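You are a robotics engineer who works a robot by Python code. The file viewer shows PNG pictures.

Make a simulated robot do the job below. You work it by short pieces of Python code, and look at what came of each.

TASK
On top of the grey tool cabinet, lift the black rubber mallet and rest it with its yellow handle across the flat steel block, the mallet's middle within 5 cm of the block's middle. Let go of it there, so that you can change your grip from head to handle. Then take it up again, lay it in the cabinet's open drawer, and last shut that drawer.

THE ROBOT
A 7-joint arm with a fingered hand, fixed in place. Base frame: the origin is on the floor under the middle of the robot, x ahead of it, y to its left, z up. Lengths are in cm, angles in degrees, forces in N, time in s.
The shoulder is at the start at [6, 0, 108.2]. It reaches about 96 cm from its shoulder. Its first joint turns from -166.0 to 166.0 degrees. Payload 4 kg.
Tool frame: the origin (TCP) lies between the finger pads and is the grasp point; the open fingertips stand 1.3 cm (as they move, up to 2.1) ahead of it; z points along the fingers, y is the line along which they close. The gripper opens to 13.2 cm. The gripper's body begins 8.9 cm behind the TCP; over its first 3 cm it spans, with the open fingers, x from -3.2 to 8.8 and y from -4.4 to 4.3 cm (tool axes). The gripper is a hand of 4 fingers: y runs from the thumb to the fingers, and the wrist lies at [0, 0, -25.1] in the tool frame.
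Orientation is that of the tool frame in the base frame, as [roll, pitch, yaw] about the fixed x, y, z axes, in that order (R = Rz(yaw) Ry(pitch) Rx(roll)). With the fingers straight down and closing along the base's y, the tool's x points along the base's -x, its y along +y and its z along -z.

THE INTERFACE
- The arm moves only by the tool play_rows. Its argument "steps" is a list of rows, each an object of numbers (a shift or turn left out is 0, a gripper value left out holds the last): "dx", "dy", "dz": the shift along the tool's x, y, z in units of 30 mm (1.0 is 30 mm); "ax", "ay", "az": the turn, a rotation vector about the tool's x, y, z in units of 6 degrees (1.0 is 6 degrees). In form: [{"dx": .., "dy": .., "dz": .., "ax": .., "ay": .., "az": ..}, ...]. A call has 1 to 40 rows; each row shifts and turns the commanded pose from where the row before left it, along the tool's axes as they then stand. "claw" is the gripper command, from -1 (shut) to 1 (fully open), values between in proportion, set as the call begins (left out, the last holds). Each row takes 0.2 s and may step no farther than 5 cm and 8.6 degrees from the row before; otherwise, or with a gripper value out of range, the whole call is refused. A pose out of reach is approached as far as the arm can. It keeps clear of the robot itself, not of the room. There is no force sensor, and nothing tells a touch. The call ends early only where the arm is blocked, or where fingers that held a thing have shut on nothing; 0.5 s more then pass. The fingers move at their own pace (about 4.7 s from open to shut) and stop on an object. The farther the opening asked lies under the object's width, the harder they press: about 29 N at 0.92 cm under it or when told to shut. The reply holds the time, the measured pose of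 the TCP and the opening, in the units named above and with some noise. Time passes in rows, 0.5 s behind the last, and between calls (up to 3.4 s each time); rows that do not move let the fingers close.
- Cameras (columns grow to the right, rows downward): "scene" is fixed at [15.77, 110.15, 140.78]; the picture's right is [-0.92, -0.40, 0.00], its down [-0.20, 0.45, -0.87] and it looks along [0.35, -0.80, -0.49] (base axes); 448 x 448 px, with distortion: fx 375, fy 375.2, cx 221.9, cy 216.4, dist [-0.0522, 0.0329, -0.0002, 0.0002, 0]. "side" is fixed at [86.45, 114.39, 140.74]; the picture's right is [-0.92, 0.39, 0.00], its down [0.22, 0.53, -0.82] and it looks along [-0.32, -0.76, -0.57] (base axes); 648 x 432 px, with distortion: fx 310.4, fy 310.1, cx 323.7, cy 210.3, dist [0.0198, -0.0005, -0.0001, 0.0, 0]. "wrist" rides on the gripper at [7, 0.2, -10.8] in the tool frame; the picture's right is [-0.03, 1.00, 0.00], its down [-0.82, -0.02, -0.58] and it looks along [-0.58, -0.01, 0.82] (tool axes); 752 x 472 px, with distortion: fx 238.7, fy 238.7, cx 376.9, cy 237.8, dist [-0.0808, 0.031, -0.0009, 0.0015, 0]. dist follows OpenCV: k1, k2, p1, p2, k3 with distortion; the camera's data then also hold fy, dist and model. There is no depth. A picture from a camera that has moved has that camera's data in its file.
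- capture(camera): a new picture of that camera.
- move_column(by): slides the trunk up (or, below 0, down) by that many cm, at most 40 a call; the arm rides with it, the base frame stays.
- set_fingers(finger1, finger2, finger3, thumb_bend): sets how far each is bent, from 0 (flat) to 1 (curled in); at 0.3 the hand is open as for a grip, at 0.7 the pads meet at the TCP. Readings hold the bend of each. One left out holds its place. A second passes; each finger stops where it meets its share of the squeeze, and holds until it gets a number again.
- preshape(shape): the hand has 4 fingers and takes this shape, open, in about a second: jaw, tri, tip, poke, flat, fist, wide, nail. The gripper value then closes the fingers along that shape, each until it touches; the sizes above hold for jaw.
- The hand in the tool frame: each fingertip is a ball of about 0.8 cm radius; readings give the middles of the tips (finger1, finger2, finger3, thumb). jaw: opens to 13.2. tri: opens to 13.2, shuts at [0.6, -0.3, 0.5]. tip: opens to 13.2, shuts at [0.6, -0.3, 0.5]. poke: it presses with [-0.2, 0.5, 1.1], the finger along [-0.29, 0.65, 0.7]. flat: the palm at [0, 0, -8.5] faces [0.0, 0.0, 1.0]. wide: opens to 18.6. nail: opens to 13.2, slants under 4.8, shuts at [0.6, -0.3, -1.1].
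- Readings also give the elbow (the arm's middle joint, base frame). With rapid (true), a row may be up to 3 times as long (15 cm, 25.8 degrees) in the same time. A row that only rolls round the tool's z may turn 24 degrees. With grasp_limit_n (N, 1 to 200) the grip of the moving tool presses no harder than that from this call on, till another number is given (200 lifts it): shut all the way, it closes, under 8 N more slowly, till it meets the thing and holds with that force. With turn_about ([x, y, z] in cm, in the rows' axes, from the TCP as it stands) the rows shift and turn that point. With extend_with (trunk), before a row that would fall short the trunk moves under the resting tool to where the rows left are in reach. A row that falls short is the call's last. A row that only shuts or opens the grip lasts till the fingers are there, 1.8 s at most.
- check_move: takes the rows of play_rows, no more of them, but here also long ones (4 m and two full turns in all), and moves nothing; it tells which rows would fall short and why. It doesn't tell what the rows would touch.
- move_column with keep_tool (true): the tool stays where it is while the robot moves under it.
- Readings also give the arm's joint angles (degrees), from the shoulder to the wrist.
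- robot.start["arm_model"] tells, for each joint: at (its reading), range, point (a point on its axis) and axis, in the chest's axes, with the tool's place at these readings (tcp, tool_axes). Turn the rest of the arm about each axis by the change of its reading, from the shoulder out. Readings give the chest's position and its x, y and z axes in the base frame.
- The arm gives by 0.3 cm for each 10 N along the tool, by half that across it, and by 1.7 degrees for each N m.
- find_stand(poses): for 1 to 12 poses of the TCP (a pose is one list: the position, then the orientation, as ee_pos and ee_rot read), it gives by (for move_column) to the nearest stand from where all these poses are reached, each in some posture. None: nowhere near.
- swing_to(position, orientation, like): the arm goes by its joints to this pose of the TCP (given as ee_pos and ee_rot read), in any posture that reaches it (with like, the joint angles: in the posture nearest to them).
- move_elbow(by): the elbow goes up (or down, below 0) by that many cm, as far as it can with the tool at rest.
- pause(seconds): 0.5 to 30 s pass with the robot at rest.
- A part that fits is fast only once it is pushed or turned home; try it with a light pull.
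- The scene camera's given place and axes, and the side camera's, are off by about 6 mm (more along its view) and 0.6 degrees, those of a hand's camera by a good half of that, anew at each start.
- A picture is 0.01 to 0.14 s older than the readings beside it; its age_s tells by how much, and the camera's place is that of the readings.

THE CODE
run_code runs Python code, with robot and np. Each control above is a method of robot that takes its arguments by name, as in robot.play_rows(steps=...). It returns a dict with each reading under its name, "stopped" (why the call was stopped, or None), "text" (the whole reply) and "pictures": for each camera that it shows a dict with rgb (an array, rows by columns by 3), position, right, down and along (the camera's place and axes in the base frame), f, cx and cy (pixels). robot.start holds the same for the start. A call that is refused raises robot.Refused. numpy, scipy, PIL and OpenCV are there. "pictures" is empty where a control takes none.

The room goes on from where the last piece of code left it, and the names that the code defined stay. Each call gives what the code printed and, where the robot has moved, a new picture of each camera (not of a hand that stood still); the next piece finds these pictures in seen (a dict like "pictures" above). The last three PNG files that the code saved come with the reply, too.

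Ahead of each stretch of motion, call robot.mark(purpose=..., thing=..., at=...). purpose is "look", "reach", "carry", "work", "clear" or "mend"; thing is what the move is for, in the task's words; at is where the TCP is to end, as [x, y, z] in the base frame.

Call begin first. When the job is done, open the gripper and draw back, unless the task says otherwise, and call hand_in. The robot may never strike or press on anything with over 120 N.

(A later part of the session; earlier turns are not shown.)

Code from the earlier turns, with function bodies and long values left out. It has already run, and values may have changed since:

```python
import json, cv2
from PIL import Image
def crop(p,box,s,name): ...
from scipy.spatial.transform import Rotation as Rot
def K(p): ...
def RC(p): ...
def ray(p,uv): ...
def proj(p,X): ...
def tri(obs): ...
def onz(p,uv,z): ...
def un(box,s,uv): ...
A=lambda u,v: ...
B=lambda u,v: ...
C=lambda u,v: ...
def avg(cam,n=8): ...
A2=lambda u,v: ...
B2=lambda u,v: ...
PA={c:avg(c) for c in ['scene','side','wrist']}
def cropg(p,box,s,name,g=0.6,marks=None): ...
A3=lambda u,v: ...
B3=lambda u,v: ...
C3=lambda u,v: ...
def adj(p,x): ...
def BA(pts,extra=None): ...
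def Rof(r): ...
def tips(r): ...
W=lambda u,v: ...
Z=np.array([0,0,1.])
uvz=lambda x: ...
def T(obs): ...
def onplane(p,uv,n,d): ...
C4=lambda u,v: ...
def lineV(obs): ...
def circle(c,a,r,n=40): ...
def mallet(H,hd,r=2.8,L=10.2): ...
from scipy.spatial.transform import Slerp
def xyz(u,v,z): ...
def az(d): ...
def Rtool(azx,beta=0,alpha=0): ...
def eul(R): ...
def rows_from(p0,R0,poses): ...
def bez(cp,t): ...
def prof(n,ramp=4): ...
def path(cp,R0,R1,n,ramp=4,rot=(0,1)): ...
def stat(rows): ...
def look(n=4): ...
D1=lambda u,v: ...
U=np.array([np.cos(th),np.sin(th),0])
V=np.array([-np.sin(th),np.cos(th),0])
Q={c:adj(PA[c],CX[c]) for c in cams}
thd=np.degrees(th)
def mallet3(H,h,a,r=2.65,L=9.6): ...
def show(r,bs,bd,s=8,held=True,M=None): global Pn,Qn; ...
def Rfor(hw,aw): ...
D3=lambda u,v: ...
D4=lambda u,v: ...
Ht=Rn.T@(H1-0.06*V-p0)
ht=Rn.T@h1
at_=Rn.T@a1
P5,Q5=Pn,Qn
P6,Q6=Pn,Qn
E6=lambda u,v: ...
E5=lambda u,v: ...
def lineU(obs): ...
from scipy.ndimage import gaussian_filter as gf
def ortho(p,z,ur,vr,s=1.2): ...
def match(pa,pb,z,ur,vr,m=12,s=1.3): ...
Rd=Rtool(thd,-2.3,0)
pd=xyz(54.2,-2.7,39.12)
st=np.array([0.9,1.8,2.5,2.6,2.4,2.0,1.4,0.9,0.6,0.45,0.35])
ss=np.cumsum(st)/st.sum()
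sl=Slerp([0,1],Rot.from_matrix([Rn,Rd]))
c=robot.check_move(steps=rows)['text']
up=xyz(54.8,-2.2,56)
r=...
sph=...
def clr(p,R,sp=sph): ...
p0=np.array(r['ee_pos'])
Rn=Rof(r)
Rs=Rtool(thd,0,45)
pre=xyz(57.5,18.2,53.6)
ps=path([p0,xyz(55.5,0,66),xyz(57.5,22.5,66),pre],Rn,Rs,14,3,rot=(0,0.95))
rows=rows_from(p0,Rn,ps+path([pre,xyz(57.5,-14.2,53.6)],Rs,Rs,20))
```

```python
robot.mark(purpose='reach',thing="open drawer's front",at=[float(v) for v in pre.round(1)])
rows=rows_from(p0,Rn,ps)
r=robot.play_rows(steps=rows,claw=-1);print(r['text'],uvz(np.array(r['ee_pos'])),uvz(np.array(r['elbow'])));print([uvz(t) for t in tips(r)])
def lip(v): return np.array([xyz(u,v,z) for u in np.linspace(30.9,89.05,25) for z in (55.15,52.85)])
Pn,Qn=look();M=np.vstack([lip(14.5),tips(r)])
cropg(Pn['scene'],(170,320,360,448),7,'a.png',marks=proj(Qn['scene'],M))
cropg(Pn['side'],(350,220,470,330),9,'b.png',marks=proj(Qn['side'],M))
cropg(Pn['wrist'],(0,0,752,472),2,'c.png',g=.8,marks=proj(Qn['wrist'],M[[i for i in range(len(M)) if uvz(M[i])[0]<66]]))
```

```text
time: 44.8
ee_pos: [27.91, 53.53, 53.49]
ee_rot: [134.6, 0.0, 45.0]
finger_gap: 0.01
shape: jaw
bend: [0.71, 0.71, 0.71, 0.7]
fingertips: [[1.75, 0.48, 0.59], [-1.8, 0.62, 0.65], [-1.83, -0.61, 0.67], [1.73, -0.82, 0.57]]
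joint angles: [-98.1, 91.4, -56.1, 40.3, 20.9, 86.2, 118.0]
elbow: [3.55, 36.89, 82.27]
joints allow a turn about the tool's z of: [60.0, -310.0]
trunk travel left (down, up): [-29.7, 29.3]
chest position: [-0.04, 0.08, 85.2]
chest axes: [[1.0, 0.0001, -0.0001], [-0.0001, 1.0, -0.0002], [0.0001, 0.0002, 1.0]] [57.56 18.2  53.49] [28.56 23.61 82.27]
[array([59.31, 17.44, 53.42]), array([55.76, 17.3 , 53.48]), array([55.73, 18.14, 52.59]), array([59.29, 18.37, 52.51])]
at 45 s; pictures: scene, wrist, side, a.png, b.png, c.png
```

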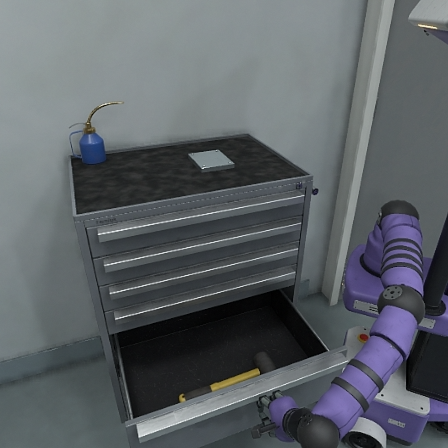

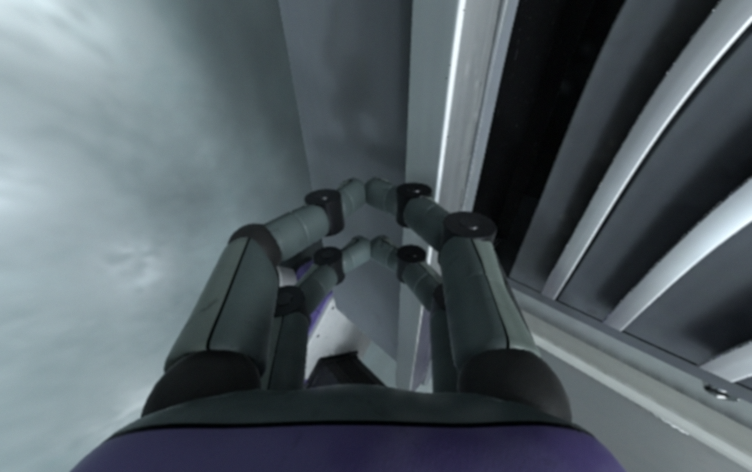

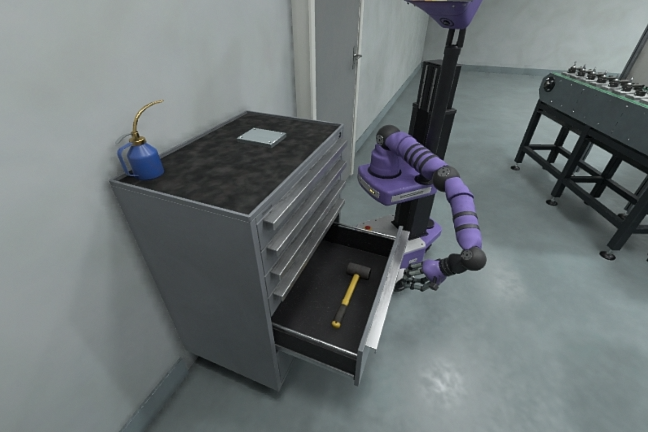

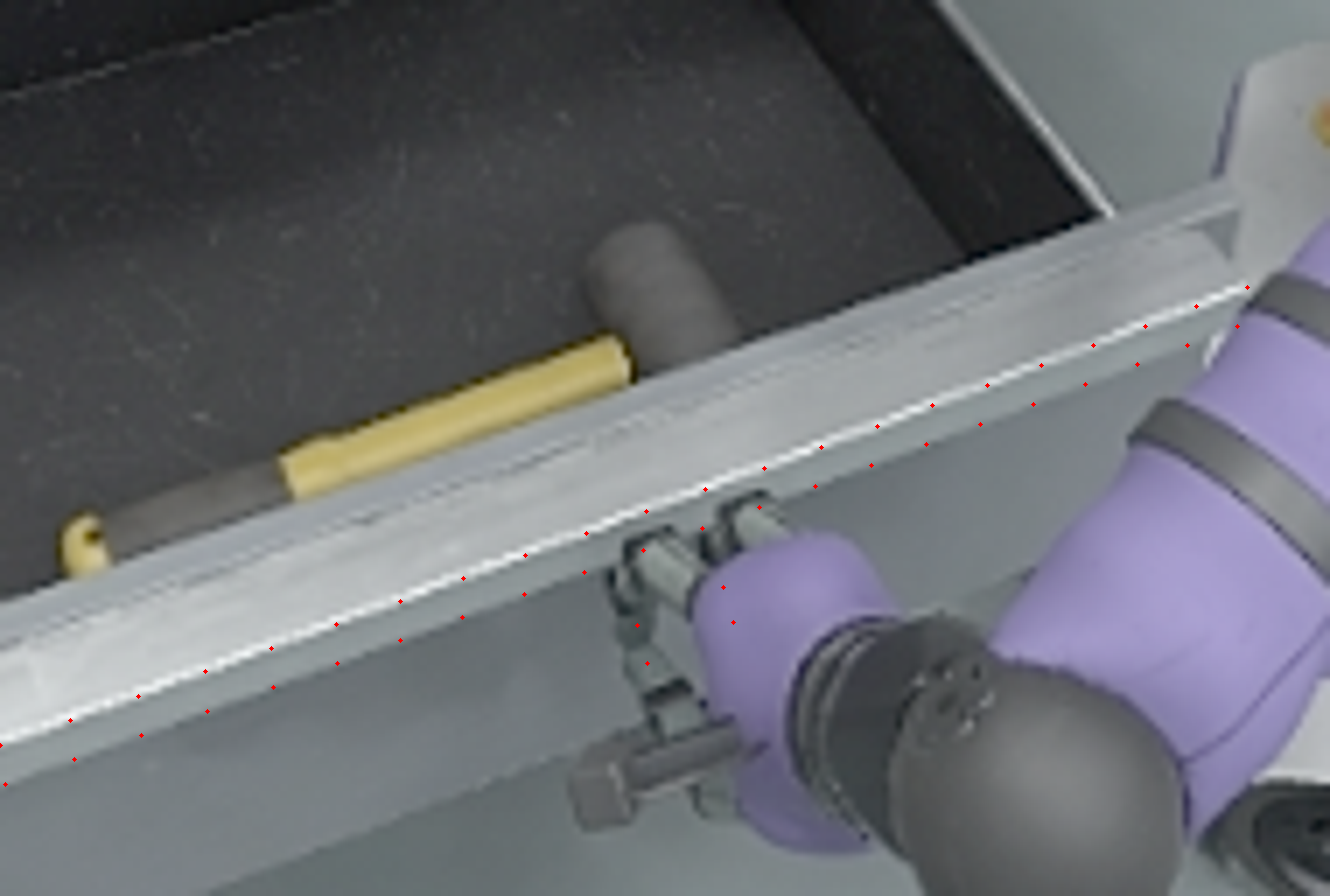

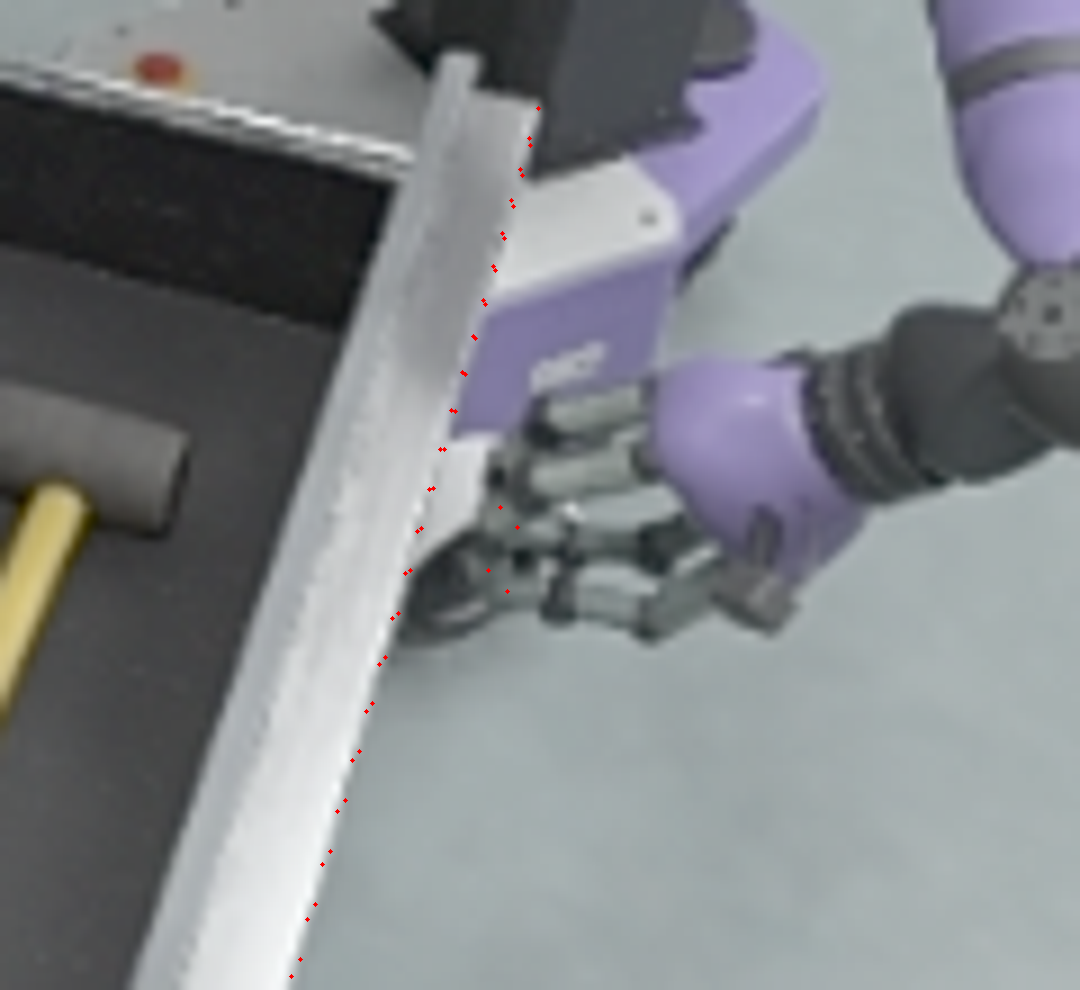

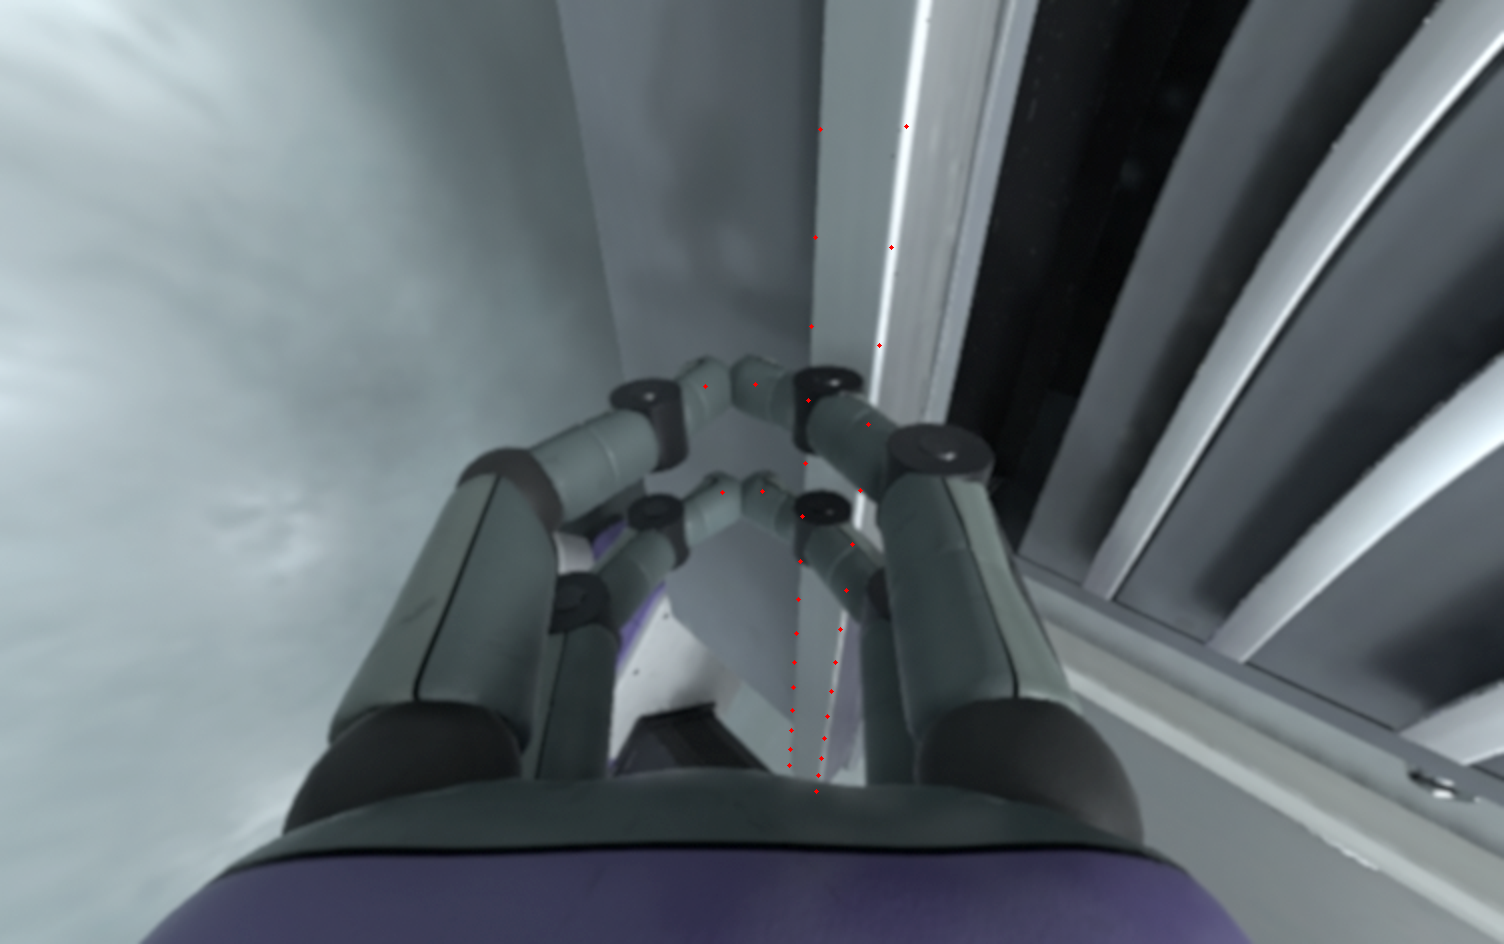

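```python
P7,Q7=Pn,Qn
p0=np.array(r['ee_pos']);Rn=Rof(r);pe=xyz(57.5,-14.35,54.0)
robot.mark(purpose='work',thing='open drawer (push it shut)',at=[float(v) for v in pe.round(1)])
st=np.array([0.7,0.8,0.7,0.8,1.2,1.7]+[2.2]*9+[1.9,1.5,1.2,0.9,0.6,0.45,0.3]);ss=np.cumsum(st)/st.sum()
q0=uvz(p0);sl=Slerp([0,1],Rot.from_matrix([Rn,Rs]))
ps=[(xyz(57.5,q0[1]+(-14.35-q0[1])*s,q0[2]+(54.0-q0[2])*min(1,(i+1)/2)),sl(min(1,(i+1)/3)).as_matrix()) for i,s in enumerate(ss)]
rows=rows_from(p0,Rn,ps);c=robot.check_move(steps=rows)['text'];print(stat(rows),c)
if c.startswith('every'):
    r=robot.play_rows(steps=rows);print(r['text'],uvz(np.array(r['ee_pos'])),uvz(np.array(r['elbow'])));print([uvz(t) for t in tips(r)])
    Pn,Qn=look();M=np.vstack([lip(-15.65),tips(r)])
    cropg(Pn['scene'],(90,250,320,420),6,'a.png',marks=proj(Qn['scene'],M))
    cropg(Pn['side'],(240,180,400,390),6,'b.png',marks=proj(Qn['side'],M))
    cropg(Pn['wrist'],(0,0,752,472),2,'c.png',g=.8,marks=proj(Qn['wrist'],M[[i for i in range(len(M)) if uvz(M[i])[0]<66]]))
```

```text
(22, np.float64(2.1998091962713495), np.float64(0.13577245670606392)) every row is in reach
fingertips at the last pose, as now bent (base frame): [[52.5, 31.1, 54.0], [50.1, 28.4, 54.0], [49.5, 29.1, 53.1], [51.9, 31.7, 53.1]]
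time: 49.7
ee_pos: [50.4, 30.77, 53.99]
ee_rot: [135.0, -0.2, 45.0]
finger_gap: 0.22
shape: jaw
bend: [0.72, 0.72, 0.68, 0.69]
fingertips: [[1.9, 0.45, 0.38], [-1.87, 0.43, 0.27], [-1.73, -1.09, 0.53], [1.84, -0.93, 0.51]]
joint angles: [-88.9, 81.4, -57.6, 88.9, 23.0, 40.9, 89.2]
elbow: [9.9, 36.72, 88.79]
joints allow a turn about the tool's z of: [110.0, -320.0]
trunk travel left (down, up): [-29.7, 29.3]
chest position: [-0.05, 0.06, 85.2]
chest axes: [[1.0, 0.0001, 0.0003], [-0.0001, 1.0, -0.0003], [-0.0003, 0.0003, 1.0]] [ 57.42 -13.8   53.99] [32.94 19.01 88.79]
[array([ 59.32, -14.39,  54.05]), array([ 55.55, -14.3 ,  54.1 ]), array([ 55.69, -13.41,  52.84]), array([ 59.26, -13.5 ,  52.98])]
at 50 s; pictures: scene, wrist, side, a.png, b.png, c.png
```

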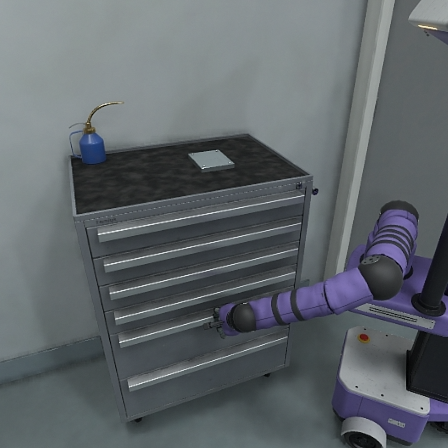

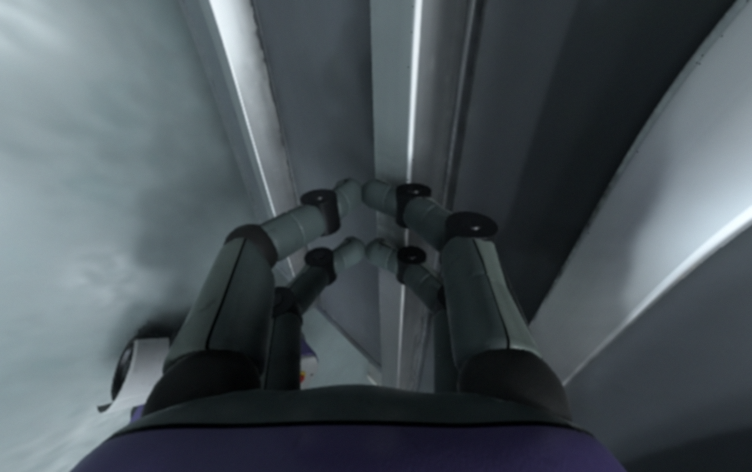

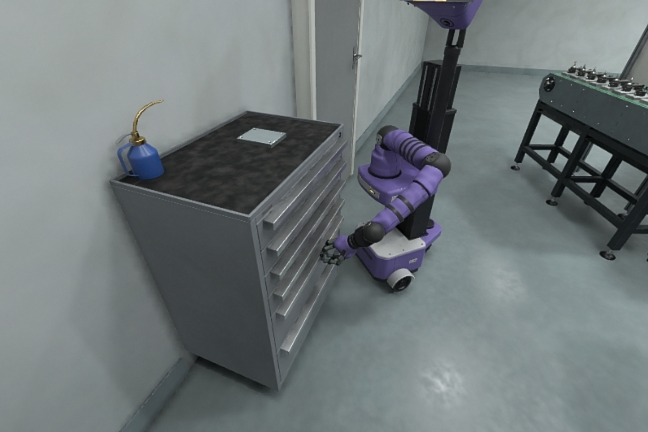

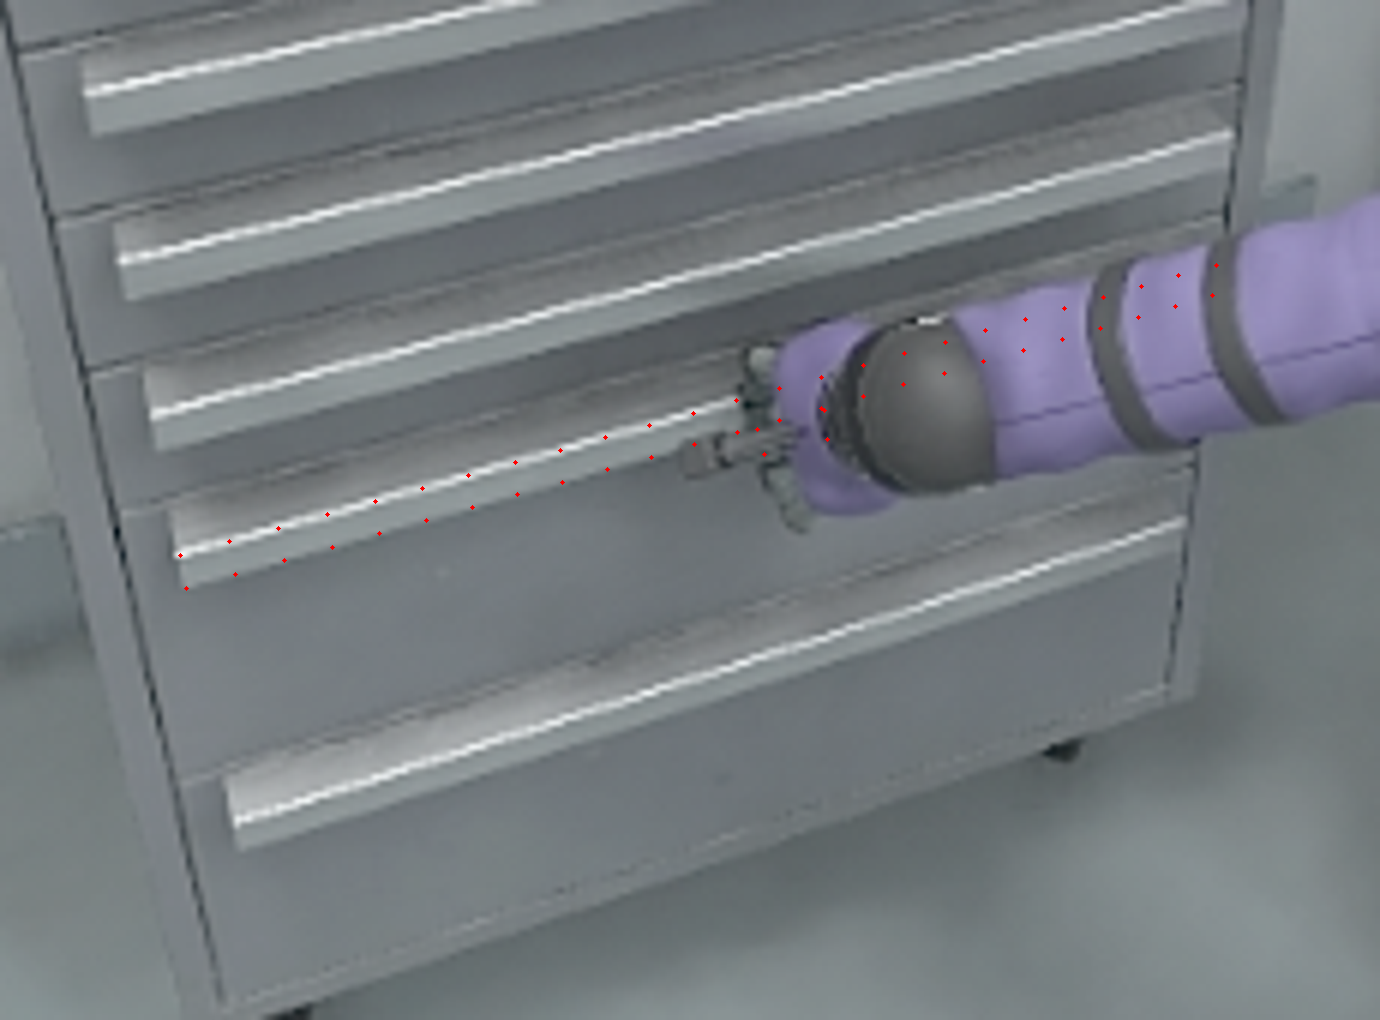

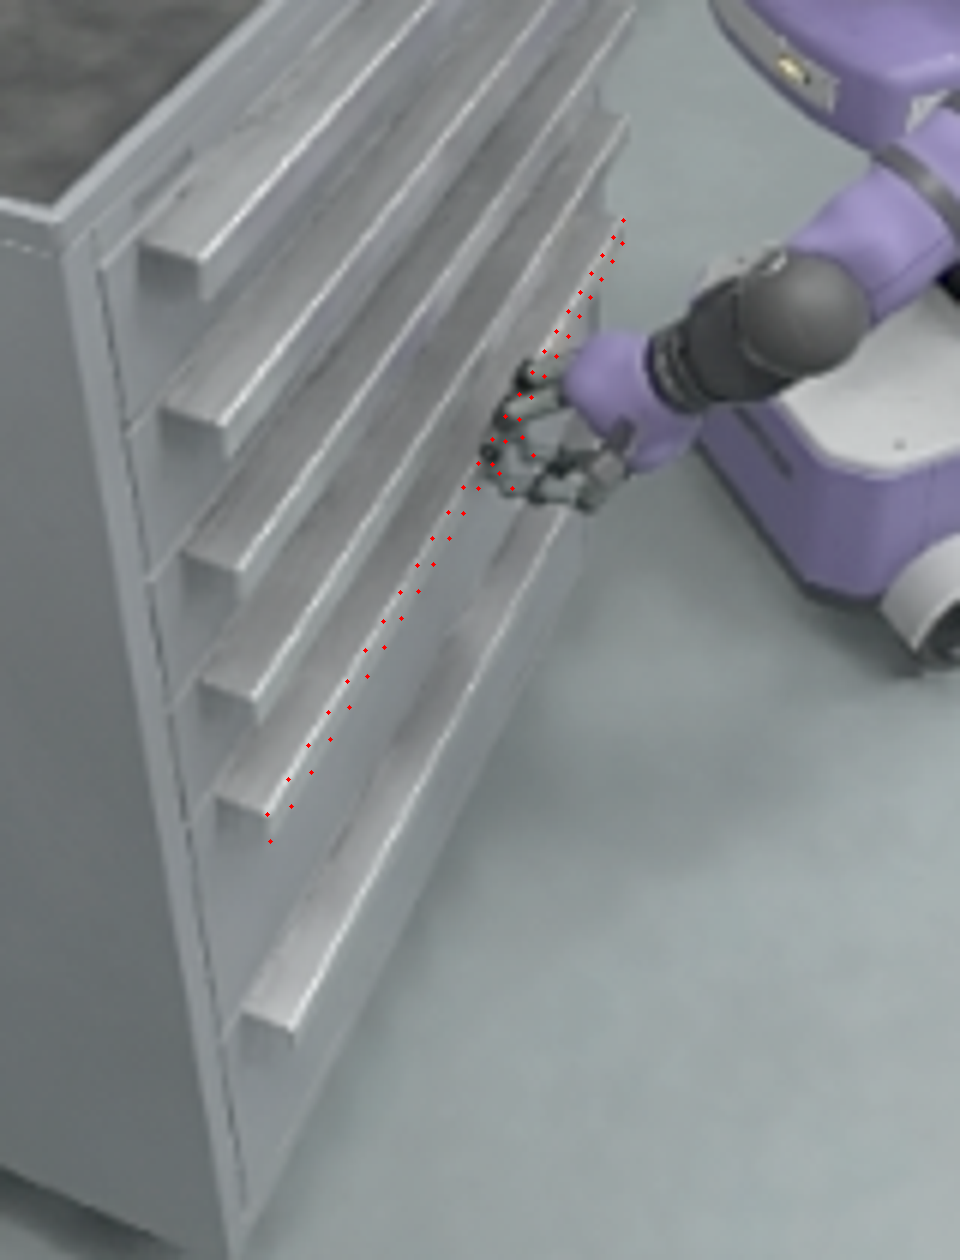

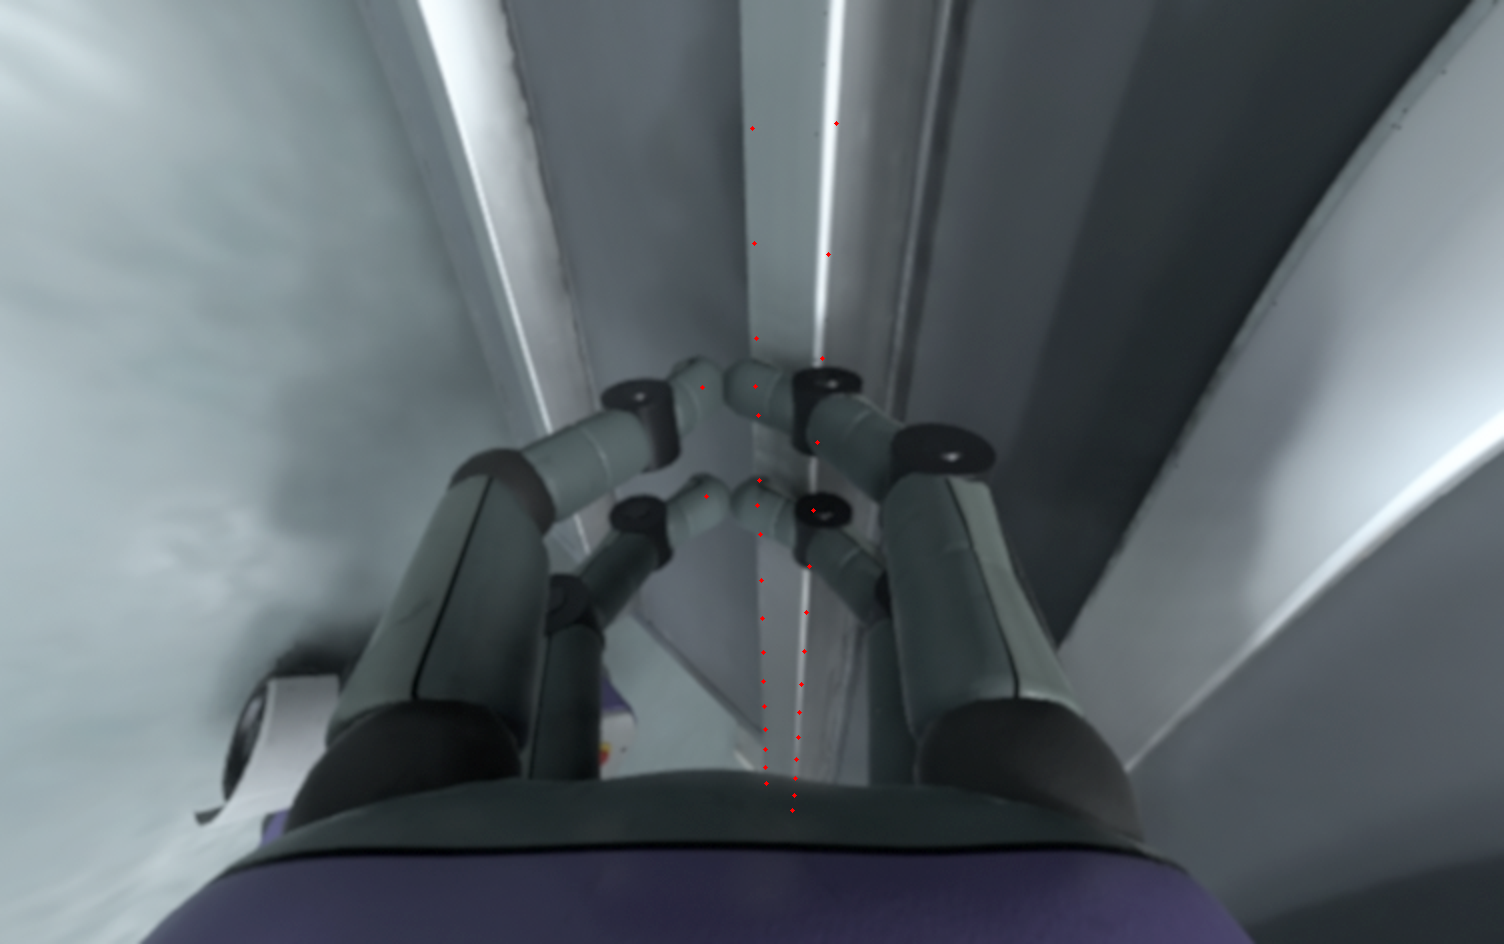

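```python
def hl(p,z,us):
    g=p['rgb'].astype(np.float32).mean(2);obs=[]
    for u in us:
        q=proj(p,xyz(u,-15.65,z))[0];t=proj(p,xyz(u+1,-15.65,z))[0]-q;n=np.array([-t[1],t[0]])/np.linalg.norm(t)
        s=np.arange(-2.5,2.51,.05);qq=(q+s[:,None]*n).astype(np.float32)
        val=cv2.remap(g,qq[None,:,0],qq[None,:,1],cv2.INTER_CUBIC)[0];obs.append((Pn[p['name']],tuple(qq[val.argmax()])))
    return obs
for z in (83.2,73.95,64.45,55.15,34.9):
    x,e=lineU(hl(Qn['scene'],z,np.arange(68,87,.7))+hl(Qn['side'],z,np.arange(68,87,.7)));print(z,x,e.std().round(2))
cropg(Pn['side'],(255,270,305,370),12,'a.png',g=.8)
```

```text
83.2 [-15.63  83.25] 0.03
73.95 [-15.66  73.86] 0.03
64.45 [-15.68  64.48] 0.04
55.15 [-15.71  55.08] 0.04
34.9 [-15.83  34.38] 0.04
at 50 s; pictures: a.png
```

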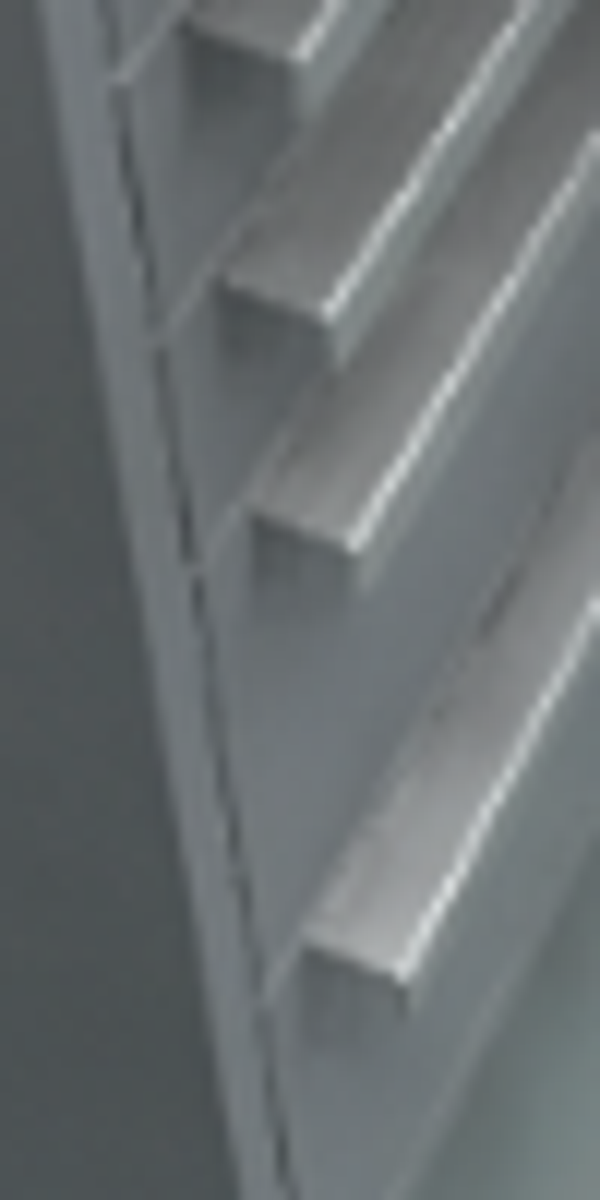

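```python
p0=np.array(r['ee_pos']);Rn=Rof(r);p1=xyz(54,6,63)
robot.mark(purpose='clear',thing='drawer',at=[float(v) for v in p1.round(1)])
ps=path([p0,p0+10*V+1*Z,p1],Rn,Rn,13,2)
rows=rows_from(p0,Rn,ps);c=robot.check_move(steps=rows)['text'];print(stat(rows),c)
if c.startswith('every'):
    r=robot.play_rows(steps=rows,claw=1);print(r['text'])
```

```text
(13, np.float64(1.965066617191387), np.float64(0.0)) every row is in reach
fingertips at the last pose, as now bent (base frame): [[36.1, 42.9, 63.1], [33.5, 40.4, 63.2], [32.9, 41.0, 62.0], [35.5, 43.5, 62.1]]
time: 52.7
ee_pos: [34.5, 42.07, 63.08]
ee_rot: [135.0, -0.2, 44.9]
finger_gap: 13.18
shape: jaw
bend: [0.3, 0.3, 0.3, 0.27]
fingertips: [[1.79, 7.44, 0.48], [-1.72, 7.36, 0.46], [-1.77, -7.31, 0.43], [1.76, -7.42, 0.68]]
joint angles: [-108.0, 73.8, -61.8, 84.4, 19.1, 63.9, 100.5]
elbow: [-1.92, 35.05, 93.79]
joints allow a turn about the tool's z of: [0.0, -320.0]
trunk travel left (down, up): [-29.7, 29.3]
chest position: [-0.01, 0.05, 85.2]
chest axes: [[1.0, 0.0001, -0.0001], [-0.0001, 1.0, -0.0002], [0.0001, 0.0002, 1.0]]
at 53 s; pictures: scene, wrist, side
```

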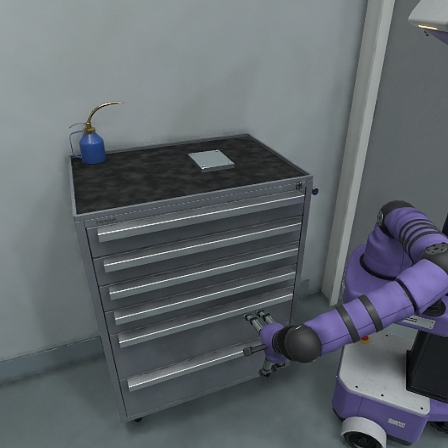

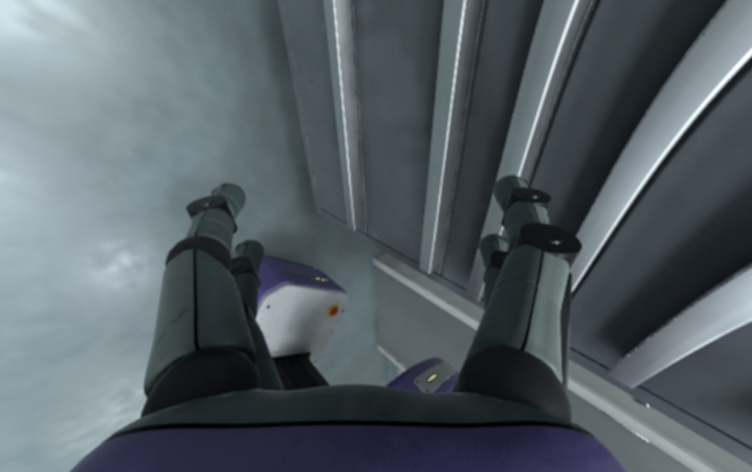

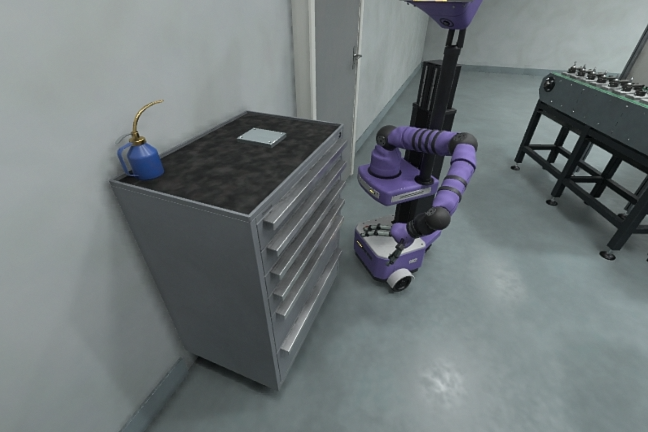

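```python
Pn,Qn=look()
for z in (92.65,83.2,73.95,64.45,55.15,34.6):
    x,e=lineU(hl(Qn['scene'],z,np.arange(68,87,.7))+hl(Qn['side'],z,np.arange(68,87,.7)));print(z,x)
a=PA['scene']['rgb'][90:230,55:320];b=Pn['scene']['rgb'][90:230,55:320]
d=np.clip(np.abs(a.astype(int)-b)*4,0,255).astype(np.uint8)
Image.fromarray(np.vstack([a,b,d])).resize((265*3,420*3),Image.BICUBIC).save('a.png')
```

```text
92.65 [-15.61  92.65]
83.2 [-15.6   83.27]
73.95 [-15.62  73.89]
64.45 [-15.67  64.5 ]
55.15 [-15.7   55.09]
34.6 [-15.89  34.3 ]
at 53 s; pictures: a.png
```

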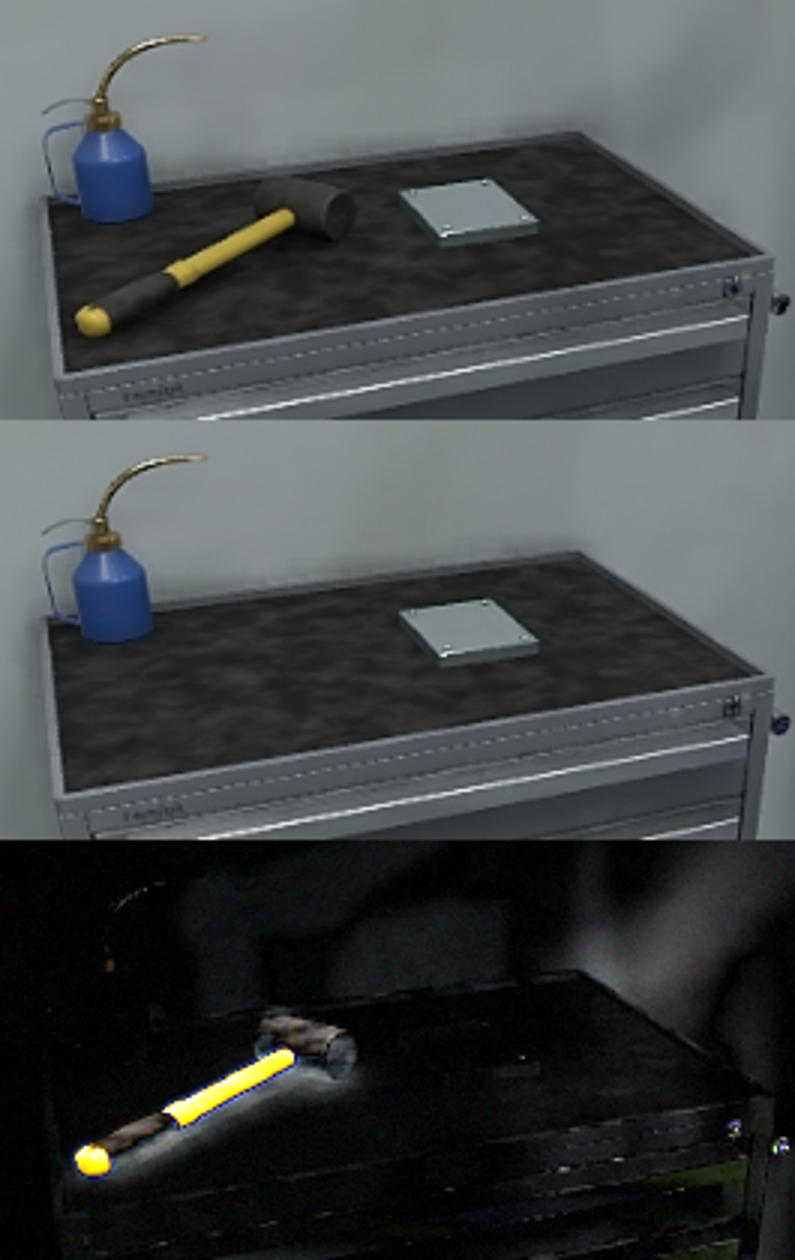

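Request:
hand_in()

```text
Handed in.
```

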